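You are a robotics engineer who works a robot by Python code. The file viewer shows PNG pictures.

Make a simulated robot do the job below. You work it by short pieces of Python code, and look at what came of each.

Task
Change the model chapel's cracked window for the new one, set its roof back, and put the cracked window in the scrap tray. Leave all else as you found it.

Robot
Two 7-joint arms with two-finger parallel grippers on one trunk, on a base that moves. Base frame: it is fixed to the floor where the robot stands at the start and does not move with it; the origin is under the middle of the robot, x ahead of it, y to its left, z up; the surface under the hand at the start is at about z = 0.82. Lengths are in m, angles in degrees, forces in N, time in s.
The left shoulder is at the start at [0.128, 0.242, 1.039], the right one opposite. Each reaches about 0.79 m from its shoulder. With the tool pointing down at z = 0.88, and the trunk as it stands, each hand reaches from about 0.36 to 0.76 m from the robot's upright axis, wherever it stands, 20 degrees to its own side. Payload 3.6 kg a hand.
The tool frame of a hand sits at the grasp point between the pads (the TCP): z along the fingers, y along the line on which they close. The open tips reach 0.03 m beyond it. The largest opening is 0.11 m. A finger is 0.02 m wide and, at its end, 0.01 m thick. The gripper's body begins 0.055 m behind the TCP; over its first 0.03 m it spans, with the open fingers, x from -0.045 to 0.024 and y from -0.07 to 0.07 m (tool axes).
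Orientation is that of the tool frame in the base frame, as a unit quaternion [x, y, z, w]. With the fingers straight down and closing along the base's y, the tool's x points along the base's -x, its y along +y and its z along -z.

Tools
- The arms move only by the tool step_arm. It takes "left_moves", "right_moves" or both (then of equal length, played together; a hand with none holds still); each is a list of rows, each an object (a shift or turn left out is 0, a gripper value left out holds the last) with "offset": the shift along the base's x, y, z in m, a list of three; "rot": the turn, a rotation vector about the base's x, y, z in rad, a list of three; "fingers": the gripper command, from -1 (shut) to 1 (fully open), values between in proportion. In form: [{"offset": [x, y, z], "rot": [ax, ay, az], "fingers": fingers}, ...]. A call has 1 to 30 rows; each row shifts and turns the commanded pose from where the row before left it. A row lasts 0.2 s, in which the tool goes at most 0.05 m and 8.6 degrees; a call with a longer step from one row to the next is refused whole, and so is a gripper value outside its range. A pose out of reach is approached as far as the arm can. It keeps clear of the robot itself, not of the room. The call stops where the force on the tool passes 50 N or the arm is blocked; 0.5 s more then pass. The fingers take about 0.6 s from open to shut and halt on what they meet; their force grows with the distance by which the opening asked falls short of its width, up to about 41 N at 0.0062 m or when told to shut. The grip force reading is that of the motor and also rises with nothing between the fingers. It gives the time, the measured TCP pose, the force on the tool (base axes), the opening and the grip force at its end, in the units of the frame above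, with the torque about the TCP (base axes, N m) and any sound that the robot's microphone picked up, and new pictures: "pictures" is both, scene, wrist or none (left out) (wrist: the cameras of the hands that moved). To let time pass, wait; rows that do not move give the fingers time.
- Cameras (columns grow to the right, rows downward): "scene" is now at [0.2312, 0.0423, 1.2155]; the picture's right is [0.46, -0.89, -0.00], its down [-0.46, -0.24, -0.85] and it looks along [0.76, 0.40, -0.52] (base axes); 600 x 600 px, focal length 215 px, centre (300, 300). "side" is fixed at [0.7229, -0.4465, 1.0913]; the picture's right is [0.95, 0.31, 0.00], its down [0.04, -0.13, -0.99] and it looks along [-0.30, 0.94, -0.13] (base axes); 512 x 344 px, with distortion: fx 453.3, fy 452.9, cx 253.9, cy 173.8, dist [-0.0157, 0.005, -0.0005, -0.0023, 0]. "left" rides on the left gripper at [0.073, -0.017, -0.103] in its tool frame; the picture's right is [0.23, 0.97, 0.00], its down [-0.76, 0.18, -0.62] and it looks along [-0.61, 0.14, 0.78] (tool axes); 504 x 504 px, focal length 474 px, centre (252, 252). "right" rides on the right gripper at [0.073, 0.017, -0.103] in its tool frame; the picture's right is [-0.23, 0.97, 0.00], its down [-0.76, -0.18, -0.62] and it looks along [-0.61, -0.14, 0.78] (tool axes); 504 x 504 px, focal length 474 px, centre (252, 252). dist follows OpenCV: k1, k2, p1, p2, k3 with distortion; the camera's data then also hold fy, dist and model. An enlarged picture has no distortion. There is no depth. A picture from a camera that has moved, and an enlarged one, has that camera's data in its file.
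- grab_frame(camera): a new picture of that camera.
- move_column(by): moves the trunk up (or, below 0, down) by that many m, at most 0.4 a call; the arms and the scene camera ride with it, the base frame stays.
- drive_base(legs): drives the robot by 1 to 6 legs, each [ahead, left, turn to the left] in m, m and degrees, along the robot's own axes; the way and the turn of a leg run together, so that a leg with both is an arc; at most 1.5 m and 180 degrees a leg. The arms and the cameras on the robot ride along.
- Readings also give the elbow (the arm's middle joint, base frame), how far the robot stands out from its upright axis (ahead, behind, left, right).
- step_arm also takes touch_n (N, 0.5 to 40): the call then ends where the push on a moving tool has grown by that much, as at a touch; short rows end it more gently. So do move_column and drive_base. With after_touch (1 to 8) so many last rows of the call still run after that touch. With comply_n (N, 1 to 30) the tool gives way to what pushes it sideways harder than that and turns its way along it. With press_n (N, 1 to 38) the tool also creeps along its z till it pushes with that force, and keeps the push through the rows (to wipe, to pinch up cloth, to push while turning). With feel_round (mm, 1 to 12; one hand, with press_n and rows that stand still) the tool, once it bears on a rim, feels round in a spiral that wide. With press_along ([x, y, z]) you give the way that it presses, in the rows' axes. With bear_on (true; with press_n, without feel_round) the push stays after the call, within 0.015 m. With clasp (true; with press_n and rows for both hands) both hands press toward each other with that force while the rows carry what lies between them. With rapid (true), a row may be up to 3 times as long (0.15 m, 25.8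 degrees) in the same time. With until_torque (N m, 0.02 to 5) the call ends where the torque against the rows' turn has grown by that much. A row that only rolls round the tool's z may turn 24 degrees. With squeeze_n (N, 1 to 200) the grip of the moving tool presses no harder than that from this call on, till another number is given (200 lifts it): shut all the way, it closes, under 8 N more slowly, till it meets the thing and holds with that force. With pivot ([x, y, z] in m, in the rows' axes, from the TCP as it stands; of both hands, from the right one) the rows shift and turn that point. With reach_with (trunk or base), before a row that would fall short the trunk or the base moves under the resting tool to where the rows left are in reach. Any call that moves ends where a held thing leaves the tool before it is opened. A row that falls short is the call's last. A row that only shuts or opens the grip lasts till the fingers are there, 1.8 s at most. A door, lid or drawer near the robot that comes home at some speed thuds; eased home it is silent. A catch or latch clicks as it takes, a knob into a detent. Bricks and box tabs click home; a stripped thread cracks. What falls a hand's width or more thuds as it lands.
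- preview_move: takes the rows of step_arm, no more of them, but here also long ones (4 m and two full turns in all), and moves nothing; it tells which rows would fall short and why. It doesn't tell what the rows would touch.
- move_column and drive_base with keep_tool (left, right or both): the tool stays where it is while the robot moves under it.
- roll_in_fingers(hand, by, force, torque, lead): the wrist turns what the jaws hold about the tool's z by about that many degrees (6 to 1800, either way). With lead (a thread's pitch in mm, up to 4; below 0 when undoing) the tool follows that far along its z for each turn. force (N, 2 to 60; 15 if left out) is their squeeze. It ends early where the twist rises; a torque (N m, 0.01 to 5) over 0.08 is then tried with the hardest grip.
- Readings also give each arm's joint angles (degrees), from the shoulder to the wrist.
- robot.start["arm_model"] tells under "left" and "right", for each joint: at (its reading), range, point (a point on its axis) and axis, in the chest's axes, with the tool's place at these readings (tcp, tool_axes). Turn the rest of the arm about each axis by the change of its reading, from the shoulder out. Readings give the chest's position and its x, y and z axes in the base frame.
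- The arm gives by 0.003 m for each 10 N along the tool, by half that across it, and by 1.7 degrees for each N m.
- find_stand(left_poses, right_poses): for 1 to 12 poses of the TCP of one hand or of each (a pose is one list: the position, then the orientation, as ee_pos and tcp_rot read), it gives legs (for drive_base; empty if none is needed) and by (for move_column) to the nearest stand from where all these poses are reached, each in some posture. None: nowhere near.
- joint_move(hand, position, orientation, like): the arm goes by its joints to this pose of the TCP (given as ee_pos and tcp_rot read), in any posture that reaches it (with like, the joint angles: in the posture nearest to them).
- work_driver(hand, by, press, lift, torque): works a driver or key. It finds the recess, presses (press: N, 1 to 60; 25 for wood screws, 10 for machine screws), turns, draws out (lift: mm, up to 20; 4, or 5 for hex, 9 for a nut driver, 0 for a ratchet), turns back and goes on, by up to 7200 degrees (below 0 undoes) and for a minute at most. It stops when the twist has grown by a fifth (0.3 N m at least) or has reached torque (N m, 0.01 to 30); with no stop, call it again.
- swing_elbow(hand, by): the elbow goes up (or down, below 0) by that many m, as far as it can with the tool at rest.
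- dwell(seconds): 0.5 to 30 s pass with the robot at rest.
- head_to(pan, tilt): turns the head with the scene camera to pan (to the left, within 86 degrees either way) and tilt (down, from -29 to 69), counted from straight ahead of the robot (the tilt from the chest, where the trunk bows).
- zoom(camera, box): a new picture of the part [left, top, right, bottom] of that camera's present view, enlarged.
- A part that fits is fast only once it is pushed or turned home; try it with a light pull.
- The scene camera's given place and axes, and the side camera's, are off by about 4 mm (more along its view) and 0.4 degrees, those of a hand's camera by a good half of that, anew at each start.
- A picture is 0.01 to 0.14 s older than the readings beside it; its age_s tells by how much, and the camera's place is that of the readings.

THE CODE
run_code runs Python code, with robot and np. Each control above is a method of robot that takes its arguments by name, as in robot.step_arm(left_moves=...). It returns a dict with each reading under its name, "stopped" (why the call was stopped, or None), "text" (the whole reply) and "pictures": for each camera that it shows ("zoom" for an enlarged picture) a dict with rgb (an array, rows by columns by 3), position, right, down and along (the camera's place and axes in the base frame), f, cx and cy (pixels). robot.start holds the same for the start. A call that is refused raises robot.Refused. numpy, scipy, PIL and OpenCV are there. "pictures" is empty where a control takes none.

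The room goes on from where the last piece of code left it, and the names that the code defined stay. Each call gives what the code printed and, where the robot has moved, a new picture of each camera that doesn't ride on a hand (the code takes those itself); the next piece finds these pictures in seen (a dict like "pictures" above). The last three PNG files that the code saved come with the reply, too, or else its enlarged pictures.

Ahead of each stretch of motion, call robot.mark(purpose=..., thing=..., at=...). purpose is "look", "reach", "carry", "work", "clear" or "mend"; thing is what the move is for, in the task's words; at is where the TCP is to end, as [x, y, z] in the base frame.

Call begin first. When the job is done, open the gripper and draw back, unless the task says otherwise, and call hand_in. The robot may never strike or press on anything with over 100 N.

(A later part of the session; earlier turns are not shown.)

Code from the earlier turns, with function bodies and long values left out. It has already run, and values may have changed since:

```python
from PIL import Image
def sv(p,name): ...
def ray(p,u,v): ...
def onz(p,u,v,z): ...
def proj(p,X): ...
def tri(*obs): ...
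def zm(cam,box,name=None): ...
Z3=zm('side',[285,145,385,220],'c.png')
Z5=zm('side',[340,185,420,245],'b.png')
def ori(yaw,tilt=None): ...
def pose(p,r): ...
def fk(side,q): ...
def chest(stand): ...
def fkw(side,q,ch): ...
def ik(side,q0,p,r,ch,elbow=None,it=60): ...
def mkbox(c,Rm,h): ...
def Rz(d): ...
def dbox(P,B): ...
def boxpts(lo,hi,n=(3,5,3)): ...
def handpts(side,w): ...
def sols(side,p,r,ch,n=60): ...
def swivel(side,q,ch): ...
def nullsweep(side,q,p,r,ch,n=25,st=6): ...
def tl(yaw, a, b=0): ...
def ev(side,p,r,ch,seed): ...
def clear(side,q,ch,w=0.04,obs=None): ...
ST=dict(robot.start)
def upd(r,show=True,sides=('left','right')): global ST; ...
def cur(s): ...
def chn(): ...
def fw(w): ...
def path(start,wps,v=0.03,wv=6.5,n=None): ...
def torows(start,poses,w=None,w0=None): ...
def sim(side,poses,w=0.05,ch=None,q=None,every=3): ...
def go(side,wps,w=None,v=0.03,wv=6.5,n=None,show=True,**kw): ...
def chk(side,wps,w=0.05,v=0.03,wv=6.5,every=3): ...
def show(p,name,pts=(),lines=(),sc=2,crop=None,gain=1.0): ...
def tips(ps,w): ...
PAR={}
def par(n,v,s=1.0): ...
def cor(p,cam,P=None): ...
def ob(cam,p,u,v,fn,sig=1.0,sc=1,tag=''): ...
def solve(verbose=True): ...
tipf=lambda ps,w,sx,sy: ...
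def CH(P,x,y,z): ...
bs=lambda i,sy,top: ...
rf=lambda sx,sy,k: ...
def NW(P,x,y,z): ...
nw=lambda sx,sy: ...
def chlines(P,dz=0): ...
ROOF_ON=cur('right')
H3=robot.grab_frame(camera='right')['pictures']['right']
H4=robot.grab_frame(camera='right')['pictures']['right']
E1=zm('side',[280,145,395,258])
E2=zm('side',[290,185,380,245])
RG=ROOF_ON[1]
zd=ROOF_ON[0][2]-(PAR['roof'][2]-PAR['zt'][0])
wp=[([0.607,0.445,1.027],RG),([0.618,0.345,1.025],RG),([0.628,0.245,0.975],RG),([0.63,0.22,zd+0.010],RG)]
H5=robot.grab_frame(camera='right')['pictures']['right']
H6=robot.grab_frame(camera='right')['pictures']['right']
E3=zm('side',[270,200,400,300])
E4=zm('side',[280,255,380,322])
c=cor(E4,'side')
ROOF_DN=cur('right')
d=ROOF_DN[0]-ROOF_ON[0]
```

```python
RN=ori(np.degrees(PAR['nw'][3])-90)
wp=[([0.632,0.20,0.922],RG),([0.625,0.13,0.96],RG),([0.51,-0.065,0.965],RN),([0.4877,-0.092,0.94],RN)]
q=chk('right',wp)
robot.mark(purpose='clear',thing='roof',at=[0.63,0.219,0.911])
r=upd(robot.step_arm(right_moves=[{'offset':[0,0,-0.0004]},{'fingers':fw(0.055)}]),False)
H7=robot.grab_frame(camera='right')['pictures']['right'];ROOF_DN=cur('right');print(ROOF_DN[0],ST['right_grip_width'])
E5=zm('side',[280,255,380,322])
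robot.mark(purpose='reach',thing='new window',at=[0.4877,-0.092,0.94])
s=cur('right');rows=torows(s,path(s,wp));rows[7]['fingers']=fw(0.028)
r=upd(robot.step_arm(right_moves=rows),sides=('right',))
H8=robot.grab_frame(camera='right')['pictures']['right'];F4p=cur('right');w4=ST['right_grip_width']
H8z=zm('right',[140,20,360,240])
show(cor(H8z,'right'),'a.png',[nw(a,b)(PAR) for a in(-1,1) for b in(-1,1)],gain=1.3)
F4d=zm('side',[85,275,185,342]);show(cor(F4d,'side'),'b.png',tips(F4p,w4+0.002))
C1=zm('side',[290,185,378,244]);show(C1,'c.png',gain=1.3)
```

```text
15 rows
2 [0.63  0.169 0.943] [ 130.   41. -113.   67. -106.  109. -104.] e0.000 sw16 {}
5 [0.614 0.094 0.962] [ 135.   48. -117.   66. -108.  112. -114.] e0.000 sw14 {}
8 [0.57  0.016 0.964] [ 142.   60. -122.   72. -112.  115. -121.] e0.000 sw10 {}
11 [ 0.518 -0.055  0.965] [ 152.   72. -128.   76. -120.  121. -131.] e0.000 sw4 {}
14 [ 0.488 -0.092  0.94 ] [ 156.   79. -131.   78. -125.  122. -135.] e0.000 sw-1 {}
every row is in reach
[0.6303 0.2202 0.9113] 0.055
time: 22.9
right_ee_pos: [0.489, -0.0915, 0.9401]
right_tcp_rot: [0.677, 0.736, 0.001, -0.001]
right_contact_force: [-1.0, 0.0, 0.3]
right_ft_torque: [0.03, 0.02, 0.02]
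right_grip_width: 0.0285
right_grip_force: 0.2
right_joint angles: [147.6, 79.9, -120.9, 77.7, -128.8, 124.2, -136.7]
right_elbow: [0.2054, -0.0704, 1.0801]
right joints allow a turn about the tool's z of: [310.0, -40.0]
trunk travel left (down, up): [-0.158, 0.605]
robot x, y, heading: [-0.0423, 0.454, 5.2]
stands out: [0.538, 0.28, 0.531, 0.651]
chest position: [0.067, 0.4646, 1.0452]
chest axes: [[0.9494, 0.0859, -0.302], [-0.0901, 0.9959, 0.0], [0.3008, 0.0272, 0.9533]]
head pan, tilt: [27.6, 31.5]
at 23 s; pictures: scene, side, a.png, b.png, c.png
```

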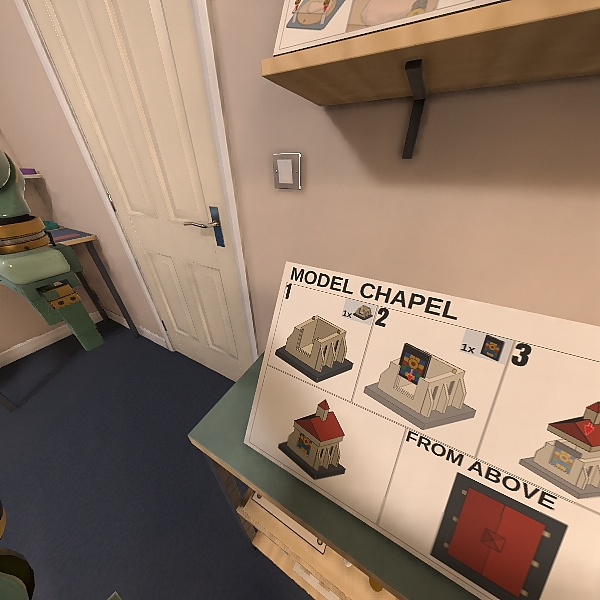

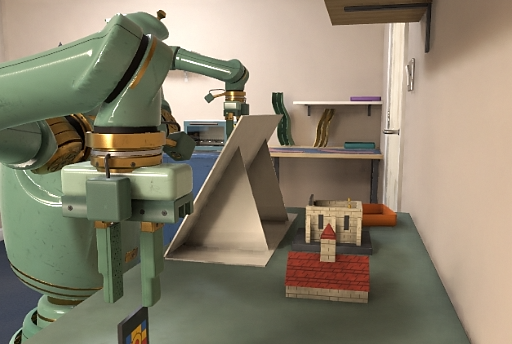

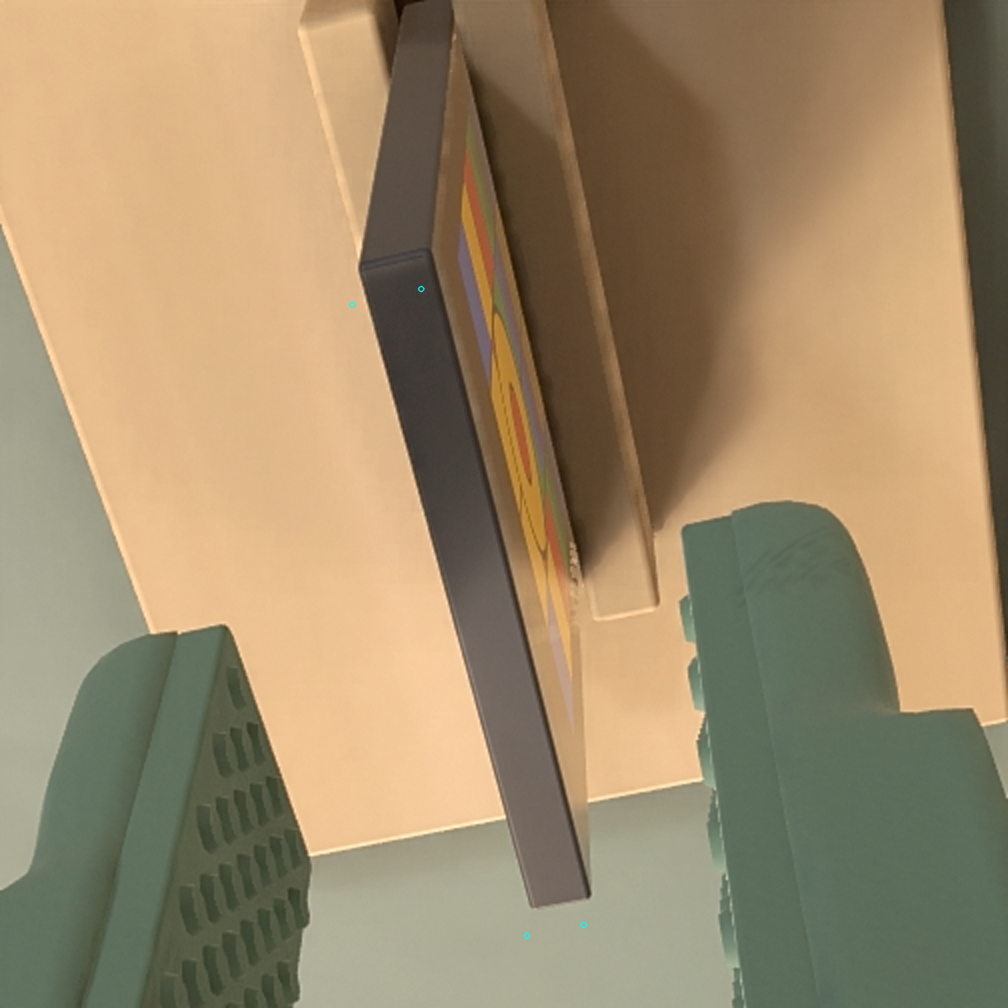

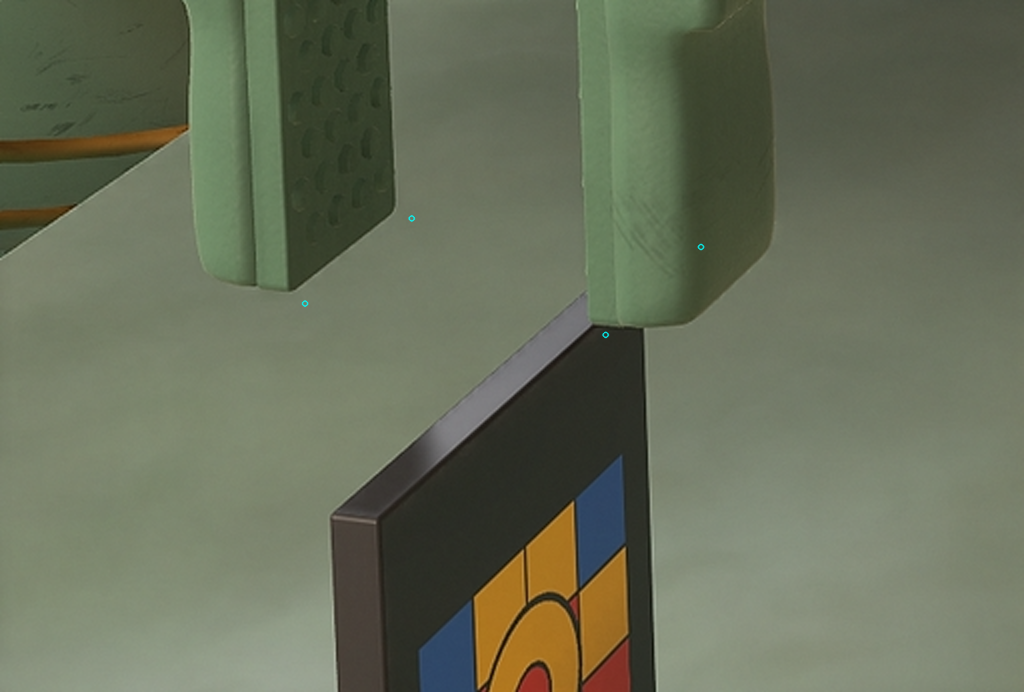

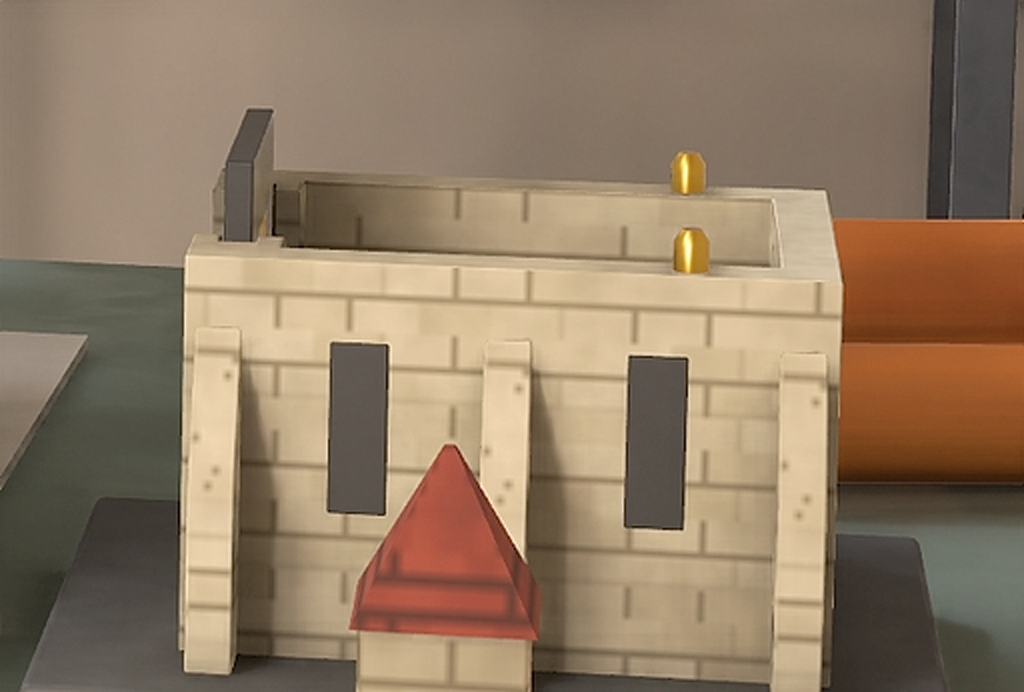

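```python
for (a,b),uv in {(-1,1):(360,266),(1,1):(430,251),(-1,-1):(531,909),(1,-1):(590,898)}.items(): ob('right',H8z,*uv,nw(a,b),3,2)
for (a,b),uv in {(1,-1):(227,625),(1,1):(683,524),(-1,-1):(311,860)}.items(): ob('right',H8z,*uv,tipf(F4p,w4,a,b),2,2)
for (a,b),uv in {(-1,-1):(290,292),(-1,1):(589,324),(1,-1):(396,208)}.items(): ob('side',F4d,*uv,tipf(F4p,w4,a,b),3,2)
par('wall',[0.056,0.04,0.904]);par('ow',[-0.049,0,0.917],np.array([1,0.0005,1]))
wl=lambda sx,sy:(lambda P:CH(P,sx*P['wall'][0],sy*P['wall'][1],P['wall'][2]))
ow=lambda sx,sy:(lambda P:CH(P,P['ow'][0]+sx*P['wd'][0],P['ow'][1]+sy*P['wd'][1],P['ow'][2]))
for (a,b),uv in {(-1,-1):(184,255),(1,-1):(843,282),(1,1):(826,190)}.items(): ob('side',C1,*uv,wl(a,b),1,2)
for (a,b),uv in {(-1,-1):(226,162),(1,-1):(253,163),(-1,1):(247,108),(1,1):(273,109)}.items(): ob('side',C1,*uv,ow(a,b),1,2)
solve()
print(CH(PAR,*PAR['ow']))
c=cor(Z5,'side')
fb=onz(c,349,238,0.821);print('tray near right bottom',fb)
o,d=ray(c,352,168);t=(fb[1]-o[1])/d[1];zr=(o+t*d)[2];print(o+t*d,'far right top',onz(c,274,108,zr))
T1=zm('side',[270,180,410,260]);show(T1,'a.png',gain=1.3)
ch=chn();qL=np.array(ST['left_joint angles'])
def jpath(side,q0,q1,w=0.11,n=9):
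    for t in np.linspace(0,1,n):
        q=q0+(q1-q0)*t;c,el=clear(side,q,chn(),w);o=fkw(side,q,chn());print('   ',o[0].round(3),o[1][:,2].round(2),el.round(2),{k:v for k,v in c.items() if min(v)<0.1})
for p,r in [([0.52,0.83,1.03],ori(-83.5)),([0.45,0.87,1.03],ori(-70))]:
    q,e=ik('left',[140,50,-135,90,150,-100,-40],p,r,ch,it=100)
    res=sorted([(swivel('left',x,ch),x) for x in nullsweep('left',q,p,r,ch)],key=lambda x:x[0])
    res=[x for x in res if x[1][1]<90]
    print(p,e,[(round(s),x.round(0)) for s,x in res[-5:]])
    jpath('left',qL,res[-2][1])
```

```text
side_t [ 0.0008 -0.     -0.0054] +- [0.0005 0.0012 0.0011]
side_r [-0.0019  0.0022 -0.0025] +- [0.0012 0.0008 0.0016]
scene_t [0.001  0.0055 0.0085] +- [0.0019 0.0024 0.0009]
scene_r [-0.0056  0.0042 -0.0004] +- [0.0043 0.0031 0.0028]
right_t [0.0022 0.0001 0.0037] +- [0.0005 0.0008 0.0012]
right_r [-0.0016  0.0019 -0.0001] +- [0.0035 0.003  0.0027]
left_t [0. 0. 0.] +- [0.0018 0.0018 0.003 ]
left_r [-0. -0.  0.] +- [0.0037 0.0037 0.0037]
tip [0.0096 0.0009 0.0294] +- [0.0003 0.0002 0.001 ]
ch [0.6062 0.4663 0.1142] +- [0.0003 0.0005 0.0028]
zt [0.8217] +- [0.0013]
base [-0.0789  0.0747  0.0647  0.0119] +- [0.0004 0.0005 0.0009 0.0007]
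roof [0.0609 0.0451 0.9045 0.9225 0.9602] +- [0.0002 0.0006 0.0012 0.0012 0.0012]
stp [ 0.0109  0.9861  1.0087 -0.0001] +- [0.0003 0.0012 0.0013 0.0003]
c1 [0.5122 0.284  0.8236] +- [0.0006 0.0009 0.0013]
c2 [0.4344 0.6984 1.0856] +- [0.0023 0.003  0.002 ]
nw [ 0.4887 -0.0908  0.8981  0.0804] +- [0.0002 0.0003 0.0011 0.0046]
wd [0.0023 0.0258] +- [0.0001 0.0002]
wall [0.055  0.0402 0.9045] +- [0.0002 0.0011 0.0012]
ow [-0.0468 -0.      0.9182] +- [0.0002 0.0005 0.0012]
res right  [148.5 165. ] [-1.1 -2.9]
res right  [169.5 216.5] [-1. -3.]
res right  [334.5 124.5] [-1.7 -2.1]
res side  [176. 150.] [1.1 3.1]
res side  [338. 153.] [0.4 4.3]
[0.5597 0.461  0.9182]
tray near right bottom [0.7304 0.6535 0.821 ]
[0.7302 0.6535 0.8507] far right top [0.6953 0.7712 0.8507]
[0.52, 0.83, 1.03] 2.4675192289864228e-05 [(22, array([ 149.,   42., -124.,   77.,  157., -114.,  -24.])), (25, array([ 151.,   40., -128.,   77.,  158., -111.,  -27.])), (28, array([ 153.,   39., -132.,   77.,  159., -108.,  -29.])), (32, array([ 155.,   38., -136.,   77.,  161., -106.,  -32.])), (35, array([ 157.,   36., -140.,   77.,  162., -103.,  -34.]))]
    [0.216 0.941 1.022] [ 0.  0. -1.] [-0.06  0.88  1.27] {}
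    [0.226 0.962 0.988] [ 0.15 -0.24 -0.96] [-0.08  0.94  1.19] {}
    [0.258 0.962 0.947] [ 0.21 -0.44 -0.87] [-0.06  0.98  1.12] {}
    [0.307 0.94  0.915] [ 0.19 -0.59 -0.78] [-0.02  1.01  1.07] {}
    [0.362 0.904 0.899] [ 0.11 -0.66 -0.74] [0.05 1.02 1.04] {'table': (0.224, 0.096)}
    [0.414 0.864 0.901] [-0.   -0.64 -0.77] [0.13 1.01 1.05] {'table': (0.213, 0.072)}
    [0.458 0.835 0.921] [-0.08 -0.51 -0.86] [0.19 0.99 1.09] {'card': (0.185, 0.095), 'table': (0.212, 0.063)}
    [0.494 0.823 0.961] [-0.08 -0.29 -0.95] [0.23 0.95 1.15] {'card': (0.151, 0.074)}
    [0.52 0.83 1.03] [-0.  0. -1.] [0.24 0.9  1.22] {'card': (0.154, 0.064), 'shelf': (0.081, 0.058)}
[0.45, 0.87, 1.03] 5.48413201074841e-05 [(14, array([ 159.,   55., -128.,   93.,  156., -117.,   -7.])), (17, array([ 161.,   54., -132.,   93.,  156., -114.,   -9.])), (20, array([ 163.,   53., -136.,   93.,  157., -112.,  -12.])), (23, array([ 166.,   51., -140.,   93.,  157., -109.,  -14.])), (26, array([ 168.,   50., -144.,   93.,  158., -106.,  -17.]))]
    [0.216 0.941 1.022] [ 0.  0. -1.] [-0.06  0.88  1.27] {}
    [0.217 0.958 0.989] [ 0.14 -0.22 -0.97] [-0.09  0.93  1.2 ] {}
    [0.24  0.955 0.952] [ 0.21 -0.41 -0.89] [-0.08  0.97  1.13] {}
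    [0.281 0.934 0.923] [ 0.2  -0.55 -0.81] [-0.04  1.    1.07] {}
    [0.328 0.903 0.911] [ 0.12 -0.62 -0.77] [0.02 1.02 1.04] {}
    [0.372 0.871 0.916] [ 0.03 -0.6  -0.8 ] [0.08 1.02 1.05] {'table': (0.221, 0.093)}
    [0.408 0.851 0.935] [-0.04 -0.48 -0.88] [0.13 1.01 1.08] {'card': (0.193, 0.091), 'table': (0.22, 0.089)}
    [0.435 0.849 0.971] [-0.05 -0.27 -0.96] [0.17 0.99 1.14] {'card': (0.163, 0.086)}
    [0.45 0.87 1.03] [ 0.  0. -1.] [0.17 0.95 1.21] {'card': (0.169, 0.094), 'shelf': (0.116, 0.093)}
at 23 s; pictures: a.png
```

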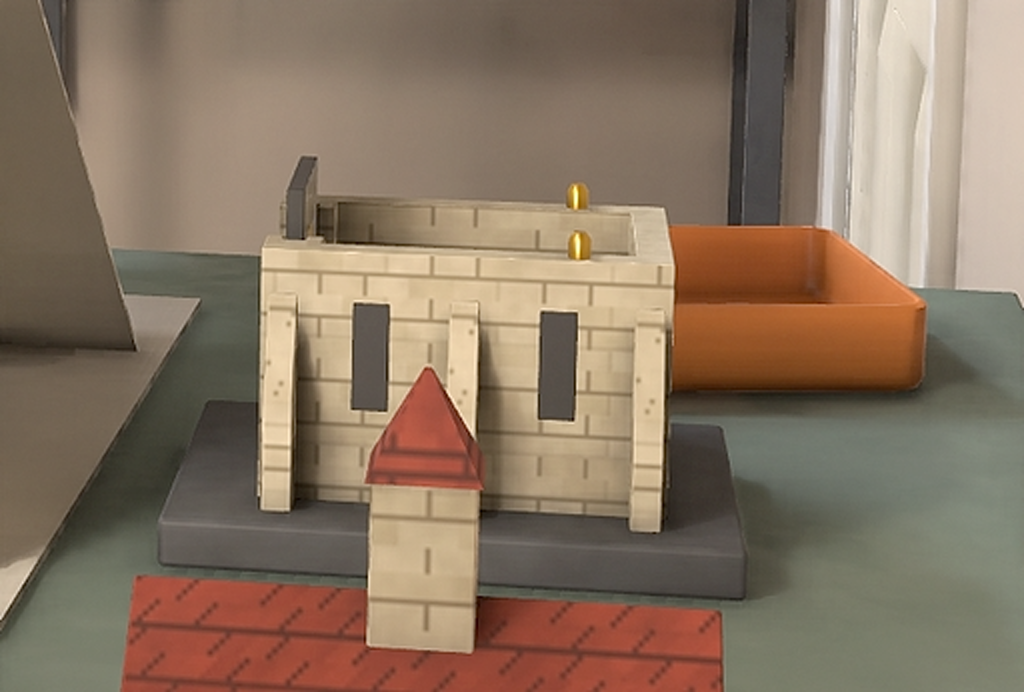

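```python
RW=ori(np.degrees(PAR['ch'][2])-90)
def simq(side,q,poses,w=0.03):
    worst=1
    for p,r in poses:
        q,e=ik(side,q,p,r,chn());c,el=clear(side,q,chn(),w);worst=min(worst,min(c['card']),min(c['shelf']),min(c['bracket']))
        if e>1e-3: worst=-1
    return q,worst
cands=[]
for p,r in [([0.45,0.87,0.95],ori(-70)),([0.45,0.87,0.97],tl(-70,-20)),([0.48,0.86,0.96],tl(-80,-15)),([0.42,0.88,0.96],tl(-60,-20)),([0.47,0.86,0.99],tl(-75,-30))]:
    q,e=ik('left',[140,50,-135,90,150,-100,-40],p,r,ch,it=100)
    res=sorted([(swivel('left',x,ch),x) for x in nullsweep('left',q,p,r,ch) if x[1]<80],key=lambda x:x[0])
    for s,x in res[-9::2]:
        zmin=min(fkw('left',qL+(x-qL)*t,ch)[0][2] for t in np.linspace(0,1,21))
        wpL=[([0.54,0.76,1.0],RW),([0.555,0.58,1.0],RW),([0.5597,0.461,0.965],RW),([0.5597,0.461,0.935],RW)]
        qe,worst=simq('left',x,path((np.array(p),r),wpL))
        print(p,round(s),x.round(0),'sink %.3f'%(min(p[2],1.022)-zmin),'end',qe.round(0),round(swivel('left',qe,ch)),worst);cands.append((p,r,x))
```

```text
[0.45, 0.87, 0.95] 6 [ 138.   63. -112.  100.  142. -115.   -3.] sink 0.053 end [ 126.   -6. -106.   55.  149. -105.    2.] 25 0.001
[0.45, 0.87, 0.95] 10 [ 144.   62. -120.  100.  142. -110.   -6.] sink 0.058 end [ 129.   -7. -112.   55.  153. -101.   -2.] 31 0.011
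[0.45, 0.87, 0.95] 15 [ 150.   60. -128.  100.  143. -105.  -10.] sink 0.063 end [ 132.   -8. -117.   55.  157.  -97.   -5.] 38 0.02
[0.45, 0.87, 0.95] 20 [ 156.   58. -136.  100.  144. -100.  -13.] sink 0.067 end [ 133.   -9. -120.   55.  159.  -96.   -7.] 41 0.022
[0.45, 0.87, 0.95] 25 [ 160.   54. -144.  100.  145.  -95.  -18.] sink 0.071 end [ 133.   -9. -120.   55.  159.  -96.   -7.] 41 0.022
[0.45, 0.87, 0.97] -1 [ 138.   71. -108.   97.  149. -104.  -16.] sink 0.047 end [ 128.   -7. -110.   55.  151. -102.   -0.] 28 0.006
[0.45, 0.87, 0.97] 3 [ 145.   70. -117.   97.  150. -101.  -19.] sink 0.052 end [ 131.   -8. -115.   55.  156.  -99.   -4.] 35 0.016
[0.45, 0.87, 0.97] 7 [ 151.   69. -126.   97.  151.  -98.  -22.] sink 0.057 end [ 133.   -9. -120.   55.  159.  -96.   -7.] 41 0.022
[0.45, 0.87, 0.97] 11 [ 158.   67. -134.   97.  152.  -94.  -25.] sink 0.062 end [ 133.   -9. -120.   55.  159.  -96.   -7.] 41 0.022
[0.45, 0.87, 0.97] 16 [ 163.   64. -143.   97.  154.  -90.  -29.] sink 0.067 end [ 133.   -9. -120.   55.  159.  -96.   -7.] 41 0.022
[0.48, 0.86, 0.96] 5 [ 136.   62. -110.   90.  149. -106.  -25.] sink 0.052 end [ 129.   -7. -112.   55.  152. -101.   -1.] 31 0.01
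[0.48, 0.86, 0.96] 10 [ 142.   61. -119.   90.  151. -102.  -29.] sink 0.057 end [ 131.   -8. -117.   55.  157.  -98.   -5.] 37 0.019
[0.48, 0.86, 0.96] 15 [ 147.   59. -127.   90.  152.  -98.  -33.] sink 0.062 end [ 133.   -9. -120.   55.  159.  -96.   -7.] 41 0.022
[0.48, 0.86, 0.96] 20 [ 153.   57. -136.   90.  155.  -93.  -37.] sink 0.067 end [ 133.   -9. -120.   55.  159.  -96.   -7.] 41 0.022
[0.48, 0.86, 0.96] 26 [ 157.   54. -144.   90.  158.  -89.  -41.] sink 0.072 end [ 133.   -9. -120.   55.  159.  -96.   -7.] 41 0.022
[0.42, 0.88, 0.96] -4 [ 139.   79. -108.  106.  144. -103.   -5.] sink 0.037 end [ 127.   -6. -108.   55.  150. -103.    1.] 26 0.004
[0.42, 0.88, 0.96] -2 [ 147.   78. -117.  106.  144. -101.   -7.] sink 0.042 end [ 130.   -7. -114.   55.  154. -100.   -3.] 33 0.013
[0.42, 0.88, 0.96] 0 [ 154.   77. -125.  106.  145.  -99.   -9.] sink 0.047 end [ 132.   -9. -119.   55.  158.  -97.   -6.] 39 0.021
[0.42, 0.88, 0.96] 3 [ 161.   76. -134.  106.  145.  -96.  -11.] sink 0.052 end [ 133.   -9. -120.   55.  159.  -96.   -7.] 41 0.022
[0.42, 0.88, 0.96] 7 [ 168.   74. -143.  106.  146.  -92.  -14.] sink 0.056 end [ 133.   -9. -120.   55.  159.  -96.   -7.] 41 0.022
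[0.47, 0.86, 0.99] -4 [ 130.   69.  -99.   89.  156. -105.  -25.] sink 0.048 end [ 126.   -6. -106.   55.  149. -105.    2.] 24 0.0
[0.47, 0.86, 0.99] 0 [ 137.   69. -108.   89.  158. -102.  -28.] sink 0.055 end [ 129.   -7. -112.   55.  153. -101.   -2.] 31 0.011
[0.47, 0.86, 0.99] 4 [ 143.   68. -116.   89.  159.  -99.  -31.] sink 0.060 end [ 132.   -8. -118.   55.  158.  -97.   -5.] 38 0.02
[0.47, 0.86, 0.99] 8 [ 149.   66. -125.   89.  161.  -96.  -34.] sink 0.066 end [ 133.   -9. -120.   55.  159.  -96.   -7.] 41 0.022
[0.47, 0.86, 0.99] 13 [ 155.   64. -134.   89.  163.  -92.  -38.] sink 0.071 end [ 133.   -9. -120.   55.  159.  -96.   -7.] 41 0.022
at 23 s; pictures: none, as the robot has not moved
```

```python
p,r,x=cands[17];print(p,x);jpath('left',qL,x)
robot.mark(purpose='reach',thing='cracked window',at=[0.42,0.88,0.96])
try:
    rr=upd(robot.joint_move(hand='left',position=p,orientation=[float(v) for v in r.as_quat()],like=[float(v) for v in x]),sides=('left',))
    wpL=[([0.535,0.77,1.0],RW),([0.555,0.58,1.0],RW),([0.5597,0.461,0.965],RW),([0.5597,0.461,0.937],RW)]
    chk('left',wpL,w=0.03,every=2)
except robot.Refused as e: print(e)
L1=robot.grab_frame(camera='left')['pictures']['left'];show(L1,'a.png')
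```

```text
[0.42, 0.88, 0.96] [ 154.2074   77.3734 -125.3244  105.7803  144.502   -98.5016   -8.9188]
    [0.216 0.941 1.022] [ 0.  0. -1.] [-0.06  0.88  1.27] {}
    [0.211 0.96  0.997] [ 0.13 -0.15 -0.98] [-0.09  0.92  1.21] {}
    [0.222 0.965 0.966] [ 0.22 -0.29 -0.93] [-0.1   0.95  1.15] {}
    [0.249 0.957 0.938] [ 0.27 -0.41 -0.87] [-0.09  0.98  1.09] {}
    [0.285 0.939 0.919] [ 0.27 -0.49 -0.83] [-0.05  1.    1.05] {}
    [0.325 0.917 0.913] [ 0.24 -0.53 -0.81] [-0.01  1.01  1.03] {}
    [0.363 0.895 0.918] [ 0.2  -0.51 -0.83] [0.04 1.02 1.03] {'table': (0.225, 0.095)}
    [0.395 0.881 0.934] [ 0.17 -0.44 -0.88] [0.08 1.02 1.06] {'table': (0.223, 0.098)}
    [0.42 0.88 0.96] [ 0.17 -0.3  -0.94] [0.11 1.01 1.09] {}
time: 26.3
left_ee_pos: [0.4212, 0.8801, 0.9592]
left_tcp_rot: [0.492, 0.853, -0.087, 0.15]
left_contact_force: [-0.4, 0.9, 0.2]
left_ft_torque: [-0.02, 0.02, 0.02]
left_grip_width: 0.1099
left_grip_force: 0.1
left_joint angles: [120.3, 79.3, -87.0, 105.5, 143.0, -107.3, -2.4]
left_elbow: [0.1165, 1.0132, 1.0596]
trunk travel left (down, up): [-0.158, 0.605]
robot x, y, heading: [-0.0423, 0.454, 5.2]
stands out: [0.567, 0.28, 0.606, 0.651]
chest position: [0.0644, 0.4634, 1.0479]
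chest axes: [[0.9504, 0.086, -0.2988], [-0.0901, 0.9959, 0.0], [0.2976, 0.0269, 0.9543]]
head pan, tilt: [27.6, 31.5]
19 rows
1 [0.45  0.864 0.97 ] [ 121.   71.  -87.  100.  144. -112.   -2.] e0.000 sw-7 {}
3 [0.5   0.825 0.989] [ 124.   55.  -89.   88.  146. -120.   -2.] e0.000 sw-4 {'card': (0.137, 0.063)}
5 [0.531 0.781 1.   ] [ 126.   43.  -92.   80.  148. -127.   -3.] e0.000 sw-0 {'card': (0.106, 0.039)}
7 [0.542 0.73  1.   ] [ 126.   35.  -93.   78.  148. -126.   -0.] e0.000 sw3 {'card': (0.078, 0.042)}
9 [0.549 0.67  1.   ] [ 126.   27.  -93.   75.  148. -124.    4.] e0.000 sw5 {'card': (0.053, 0.042)}
11 [0.553 0.607 1.   ] [ 126.   18.  -93.   71.  148. -122.    7.] e0.000 sw8 {'card': (0.034, 0.039), 'bracket': (0.102, 0.079)}
13 [0.557 0.542 0.997] [ 126.    8.  -93.   63.  148. -121.    9.] e0.000 sw10 {'card': (0.023, 0.035), 'chapel': (0.242, 0.058)}
15 [0.559 0.474 0.979] [ 124.   -4.  -93.   53.  146. -119.    9.] e0.000 sw11 {'card': (0.011, 0.031), 'chapel': (0.215, 0.039)}
17 [0.56  0.461 0.949] [ 121.   -6.  -94.   53.  142. -115.    8.] e0.000 sw10 {'card': (-0.012, 0.044), 'chapel': (0.187, 0.009)}
18 [0.56  0.461 0.937] [ 120.   -5.  -94.   54.  140. -114.    8.] e0.000 sw10 {'card': (-0.02, 0.043), 'chapel': (0.177, -0.003)}
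every row is in reach
at 26 s; pictures: scene, side, a.png
```

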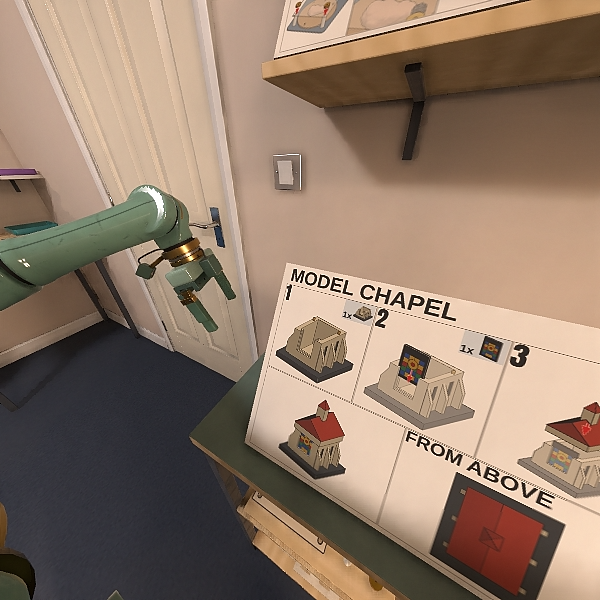

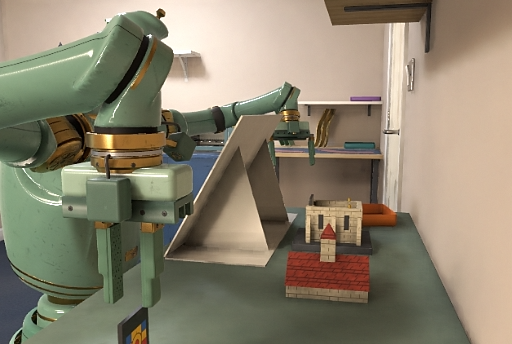

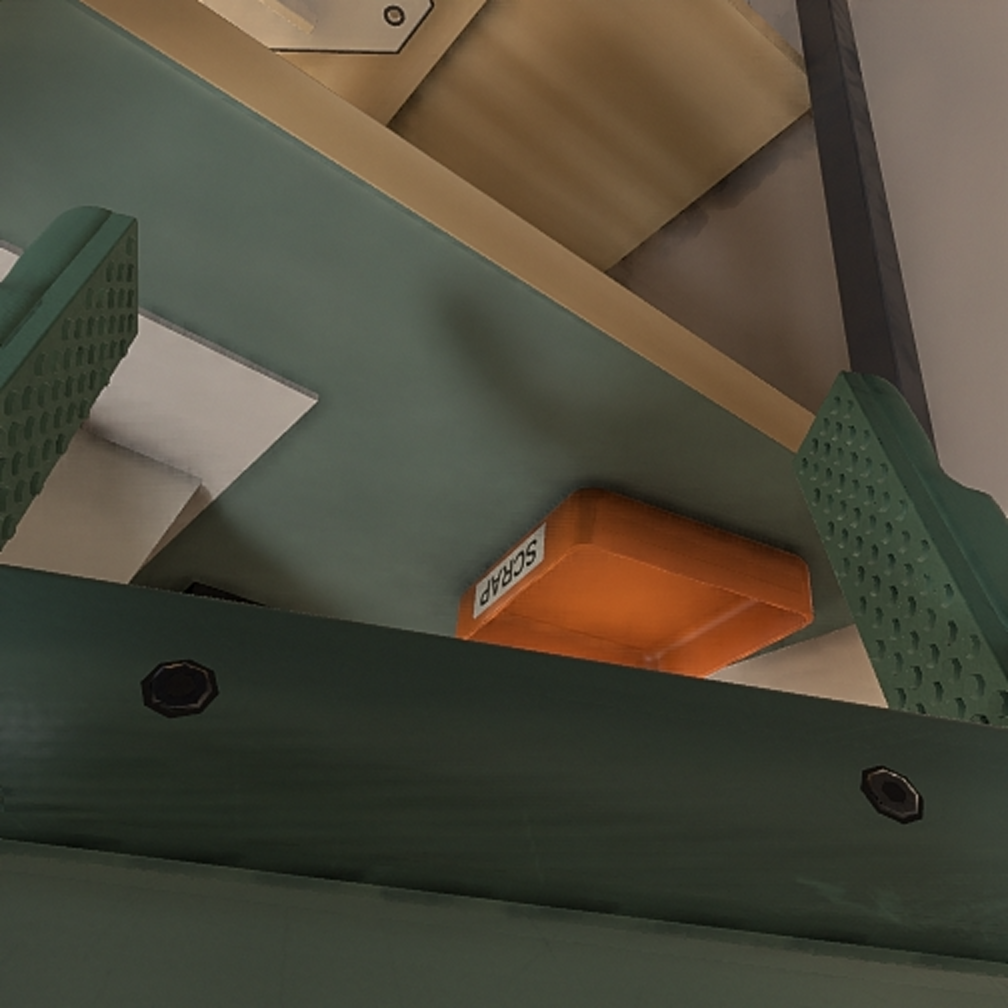

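```python
for u,v in [(578,543),(815,620),(460,637)]: print(onz(L1,u/2,v/2,0.851))
wp=[([0.535,0.79,1.0],RW),([0.556,0.68,1.005],RW)]
q=chk('left',wp,w=0.03)
print([(round(swivel('left',x,chn())),x.round(0),fkw('left',x,chn())[2][3][2].round(3)) for x in nullsweep('left',q,*wp[-1],chn())[::2]])
robot.mark(purpose='reach',thing='cracked window',at=[0.556,0.68,1.005])
go('left',wp,w=0.03)
r=upd(robot.swing_elbow(hand='left',by=0.11),sides=('left',))
print(swivel('left',np.array(ST['left_joint angles']),chn()))
wpL=[([0.558,0.56,0.995],RW),([0.5597,0.465,0.965],RW),([0.5597,0.461,0.937],RW)]
chk('left',wpL,w=0.03,every=2)
L2=robot.grab_frame(camera='left')['pictures']['left'];show(L2,'a.png');L2p=cur('left');wl2=ST['left_grip_width']
```

```text
[0.5777 0.7373 0.851 ]
[0.6896 0.7689 0.851 ]
[0.6061 0.6332 0.851 ]
11 rows
2 [0.479 0.852 0.981] [ 123.   63.  -88.   93.  145. -117.   -3.] e0.000 sw-6 {}
5 [0.534 0.794 1.   ] [ 126.   43.  -92.   78.  148. -128.   -5.] e0.000 sw-0 {'card': (0.112, 0.046)}
8 [0.554 0.713 1.005] [ 126.   31.  -93.   73.  148. -126.   -0.] e0.000 sw4 {'card': (0.072, 0.052)}
10 [0.556 0.68  1.005] [ 126.   27.  -93.   73.  148. -125.    2.] e0.000 sw5 {'card': (0.06, 0.05), 'bracket': (0.102, 0.079)}
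every row is in reach
[(5, array([ 126.,   27.,  -93.,   73.,  148., -125.,    2.]), np.float64(1.136)), (-2, array([ 122.,   27.,  -85.,   73.,  148., -132.,    7.]), np.float64(1.119)), (-8, array([ 118.,   26.,  -78.,   73.,  148., -139.,   12.]), np.float64(1.102)), (-14, array([ 114.,   25.,  -72.,   73.,  149., -146.,   18.]), np.float64(1.088)), (-19, array([ 111.,   24.,  -67.,   73.,  151., -154.,   24.]), np.float64(1.075)), (-23, array([ 109.,   23.,  -62.,   73.,  155., -162.,   31.]), np.float64(1.065)), (12, array([ 131.,   26., -101.,   73.,  150., -119.,   -3.]), np.float64(1.153)), (19, array([ 135.,   25., -108.,   73.,  152., -113.,   -8.]), np.float64(1.17)), (26, array([ 139.,   24., -116.,   73.,  155., -107.,  -13.]), np.float64(1.188)), (34, array([ 143.,   22., -124.,   73.,  159., -102.,  -18.]), np.float64(1.204)), (41, array([ 147.,   19., -131.,   73.,  163.,  -97.,  -23.]), np.float64(1.22))]
time: 29.7
left_ee_pos: [0.5547, 0.6804, 1.0069]
left_tcp_rot: [0.665, 0.747, -0.001, -0.001]
left_contact_force: [0.7, 0.1, -0.9]
left_ft_torque: [-0.02, 0.01, 0.01]
left_grip_width: 0.0295
left_grip_force: 0.0
left_joint angles: [126.4, 27.4, -92.4, 73.5, 148.9, -125.8, 3.0]
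left_elbow: [0.3252, 0.8453, 1.1354]
left joints allow a turn about the tool's z of: [200.0, -190.0]
trunk travel left (down, up): [-0.161, 0.602]
robot x, y, heading: [-0.0423, 0.454, 5.2]
stands out: [0.671, 0.28, 0.427, 0.651]
chest position: [0.0646, 0.4632, 1.0479]
chest axes: [[0.9504, 0.086, -0.2991], [-0.0901, 0.9959, 0.0002], [0.2979, 0.0267, 0.9542]]
head pan, tilt: [27.6, 31.5]
time: 31.1
left_ee_pos: [0.5547, 0.6809, 1.0066]
left_tcp_rot: [0.665, 0.747, -0.001, -0.001]
left_contact_force: [-0.7, -0.2, -0.6]
left_ft_torque: [0.01, 0.0, 0.01]
left_grip_width: 0.0295
left_grip_force: 0.1
left_joint angles: [147.9, 19.3, -131.9, 73.5, 163.6, -96.9, -23.1]
left_elbow: [0.2946, 0.81, 1.2215]
left hand out of reach, approached as far as the arm can: row 1
trunk travel left (down, up): [-0.161, 0.602]
robot x, y, heading: [-0.0423, 0.454, 5.2]
stands out: [0.671, 0.28, 0.403, 0.651]
chest position: [0.0647, 0.4635, 1.0478]
chest axes: [[0.9503, 0.086, -0.2992], [-0.0902, 0.9959, 0.0], [0.298, 0.027, 0.9542]]
head pan, tilt: [27.6, 31.5]
41.95724441471315
11 rows
1 [0.556 0.653 1.006] [ 146.   16. -130.   72.  164.  -97.  -21.] e0.000 sw42 {'card': (0.089, 0.047), 'bracket': (0.096, 0.073)}
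3 [0.557 0.598 1.   ] [ 144.   10. -126.   69.  164.  -98.  -15.] e0.000 sw42 {'card': (0.083, 0.042), 'bracket': (0.102, 0.079)}
5 [0.558 0.542 0.992] [ 141.    3. -123.   63.  164.  -99.  -11.] e0.000 sw42 {'card': (0.073, 0.037), 'chapel': (0.239, 0.053)}
7 [0.56  0.48  0.977] [ 137.   -7. -120.   54.  164. -101.   -7.] e0.000 sw42 {'card': (0.054, 0.033), 'chapel': (0.223, 0.037)}
9 [0.56  0.462 0.948] [ 134.   -9. -121.   53.  162.  -97.   -7.] e0.000 sw42 {'card': (0.032, 0.044), 'chapel': (0.194, 0.008)}
10 [0.56  0.461 0.937] [ 133.   -9. -121.   54.  160.  -96.   -8.] e0.000 sw42 {'card': (0.024, 0.043), 'chapel': (0.183, -0.003)}
every row is in reach
at 31 s; pictures: scene, side, a.png
```

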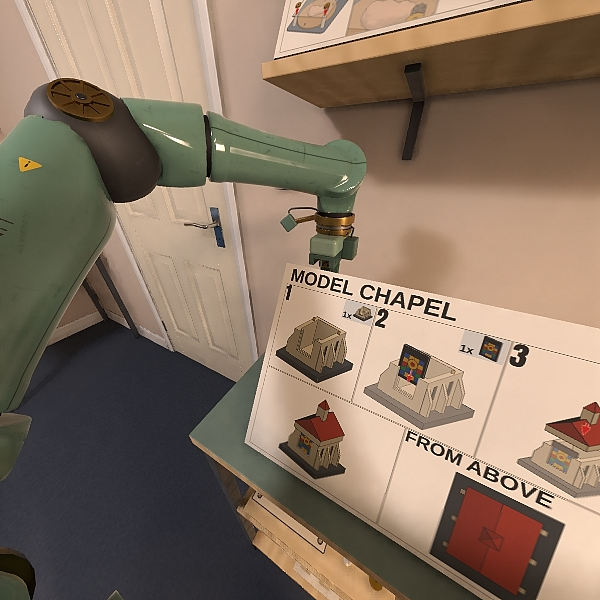

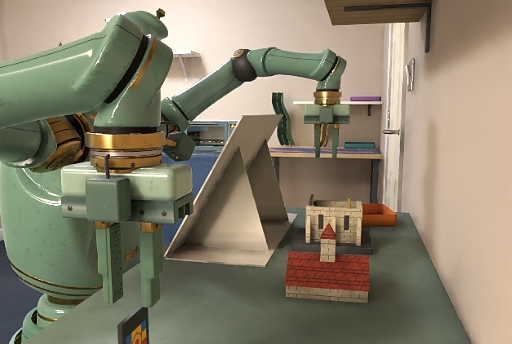

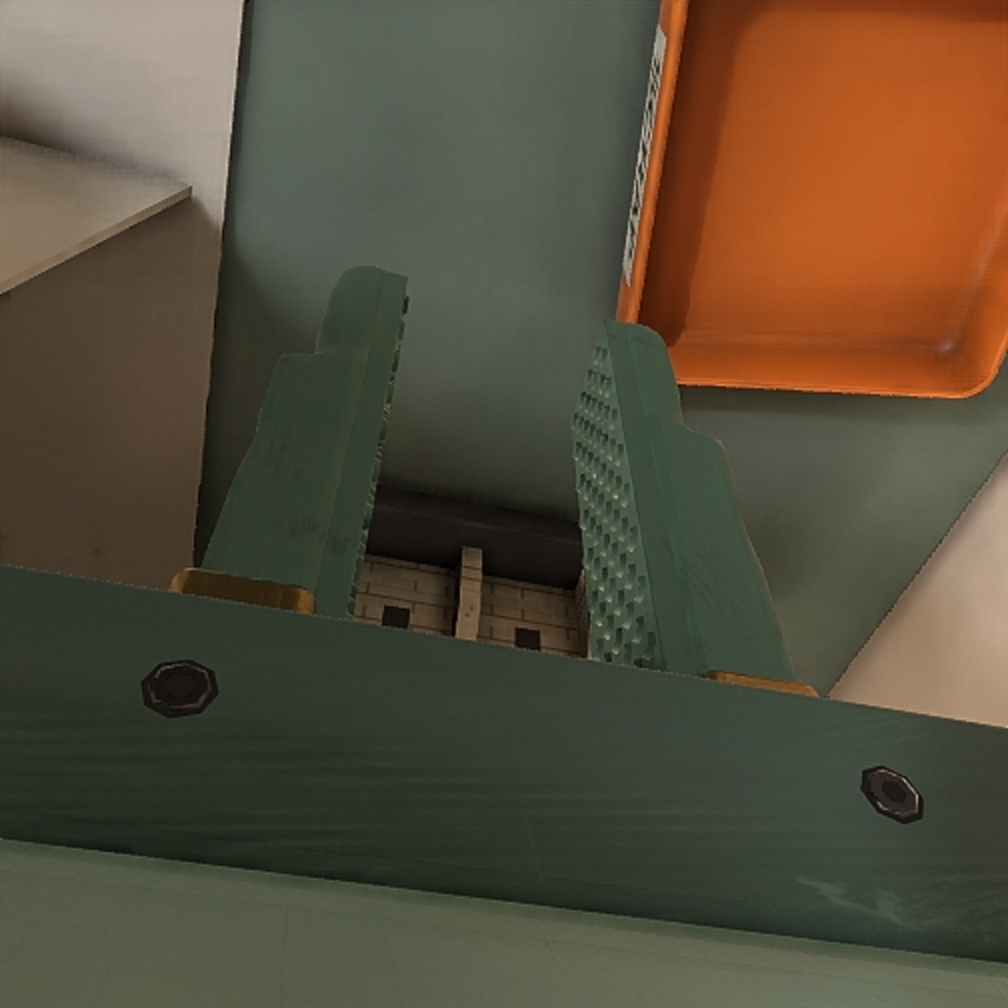

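```python
robot.mark(purpose='reach',thing='cracked window',at=[0.5597,0.461,0.937])
go('left',[([0.559,0.56,0.997],RW),([0.5597,0.462,0.967],RW)])
q=np.array(ST['left_joint angles']);print(swivel('left',q,chn()),clear('left',q,chn(),0.03))
chk('left',[([0.5597,0.461,0.937],RW)],w=0.03)
L3=robot.grab_frame(camera='left')['pictures']['left'];L3p=cur('left')
show(L3,'a.png',[ow(a,b)(PAR) for a in(-1,1) for b in(-1,1)]+[wl(a,b)(PAR) for a in(-1,1) for b in(-1,1)]+tips(L3p,wl2+0.002),gain=1.4)
L3d=zm('side',[275,165,361,223]);show(cor(L3d,'side'),'b.png',tips(L3p,wl2+0.002))
L3z=zm('left',[150,0,350,200]);show(L3z,'c.png',gain=1.5)
```

```text
time: 34.2
left_ee_pos: [0.5604, 0.4628, 0.9661]
left_tcp_rot: [0.668, 0.744, 0.002, 0.003]
left_contact_force: [0.3, -0.2, 0.0]
left_ft_torque: [-0.02, -0.03, -0.04]
left_grip_width: 0.0295
left_grip_force: 0.1
left_joint angles: [125.3, -5.6, -98.4, 52.7, 147.2, -113.2, 5.7]
left_elbow: [0.3604, 0.6754, 1.1325]
left joints allow a turn about the tool's z of: [210.0, -180.0]
trunk travel left (down, up): [-0.161, 0.602]
robot x, y, heading: [-0.0423, 0.454, 5.2]
stands out: [0.656, 0.28, 0.3, 0.651]
chest position: [0.0656, 0.4631, 1.0471]
chest axes: [[0.95, 0.086, -0.3001], [-0.0901, 0.9959, 0.0003], [0.2989, 0.0268, 0.9539]]
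head pan, tilt: [27.6, 31.5]
16.80396614323913 ({'card': (0.01, 0.035), 'shelf': (0.143, 0.12), 'bracket': (0.172, 0.171), 'wall': (0.204, 0.174), 'chapel': (0.207, 0.026), 'table': (0.207, 0.114)}, array([0.3606, 0.6728, 1.1319]))
3 rows
2 [0.56  0.461 0.937] [ 122.   -5.  -99.   54.  144. -110.    5.] e0.000 sw16 {'card': (-0.011, 0.043), 'chapel': (0.181, -0.003)}
every row is in reach
at 34 s; pictures: scene, side, a.png, b.png, c.png
```

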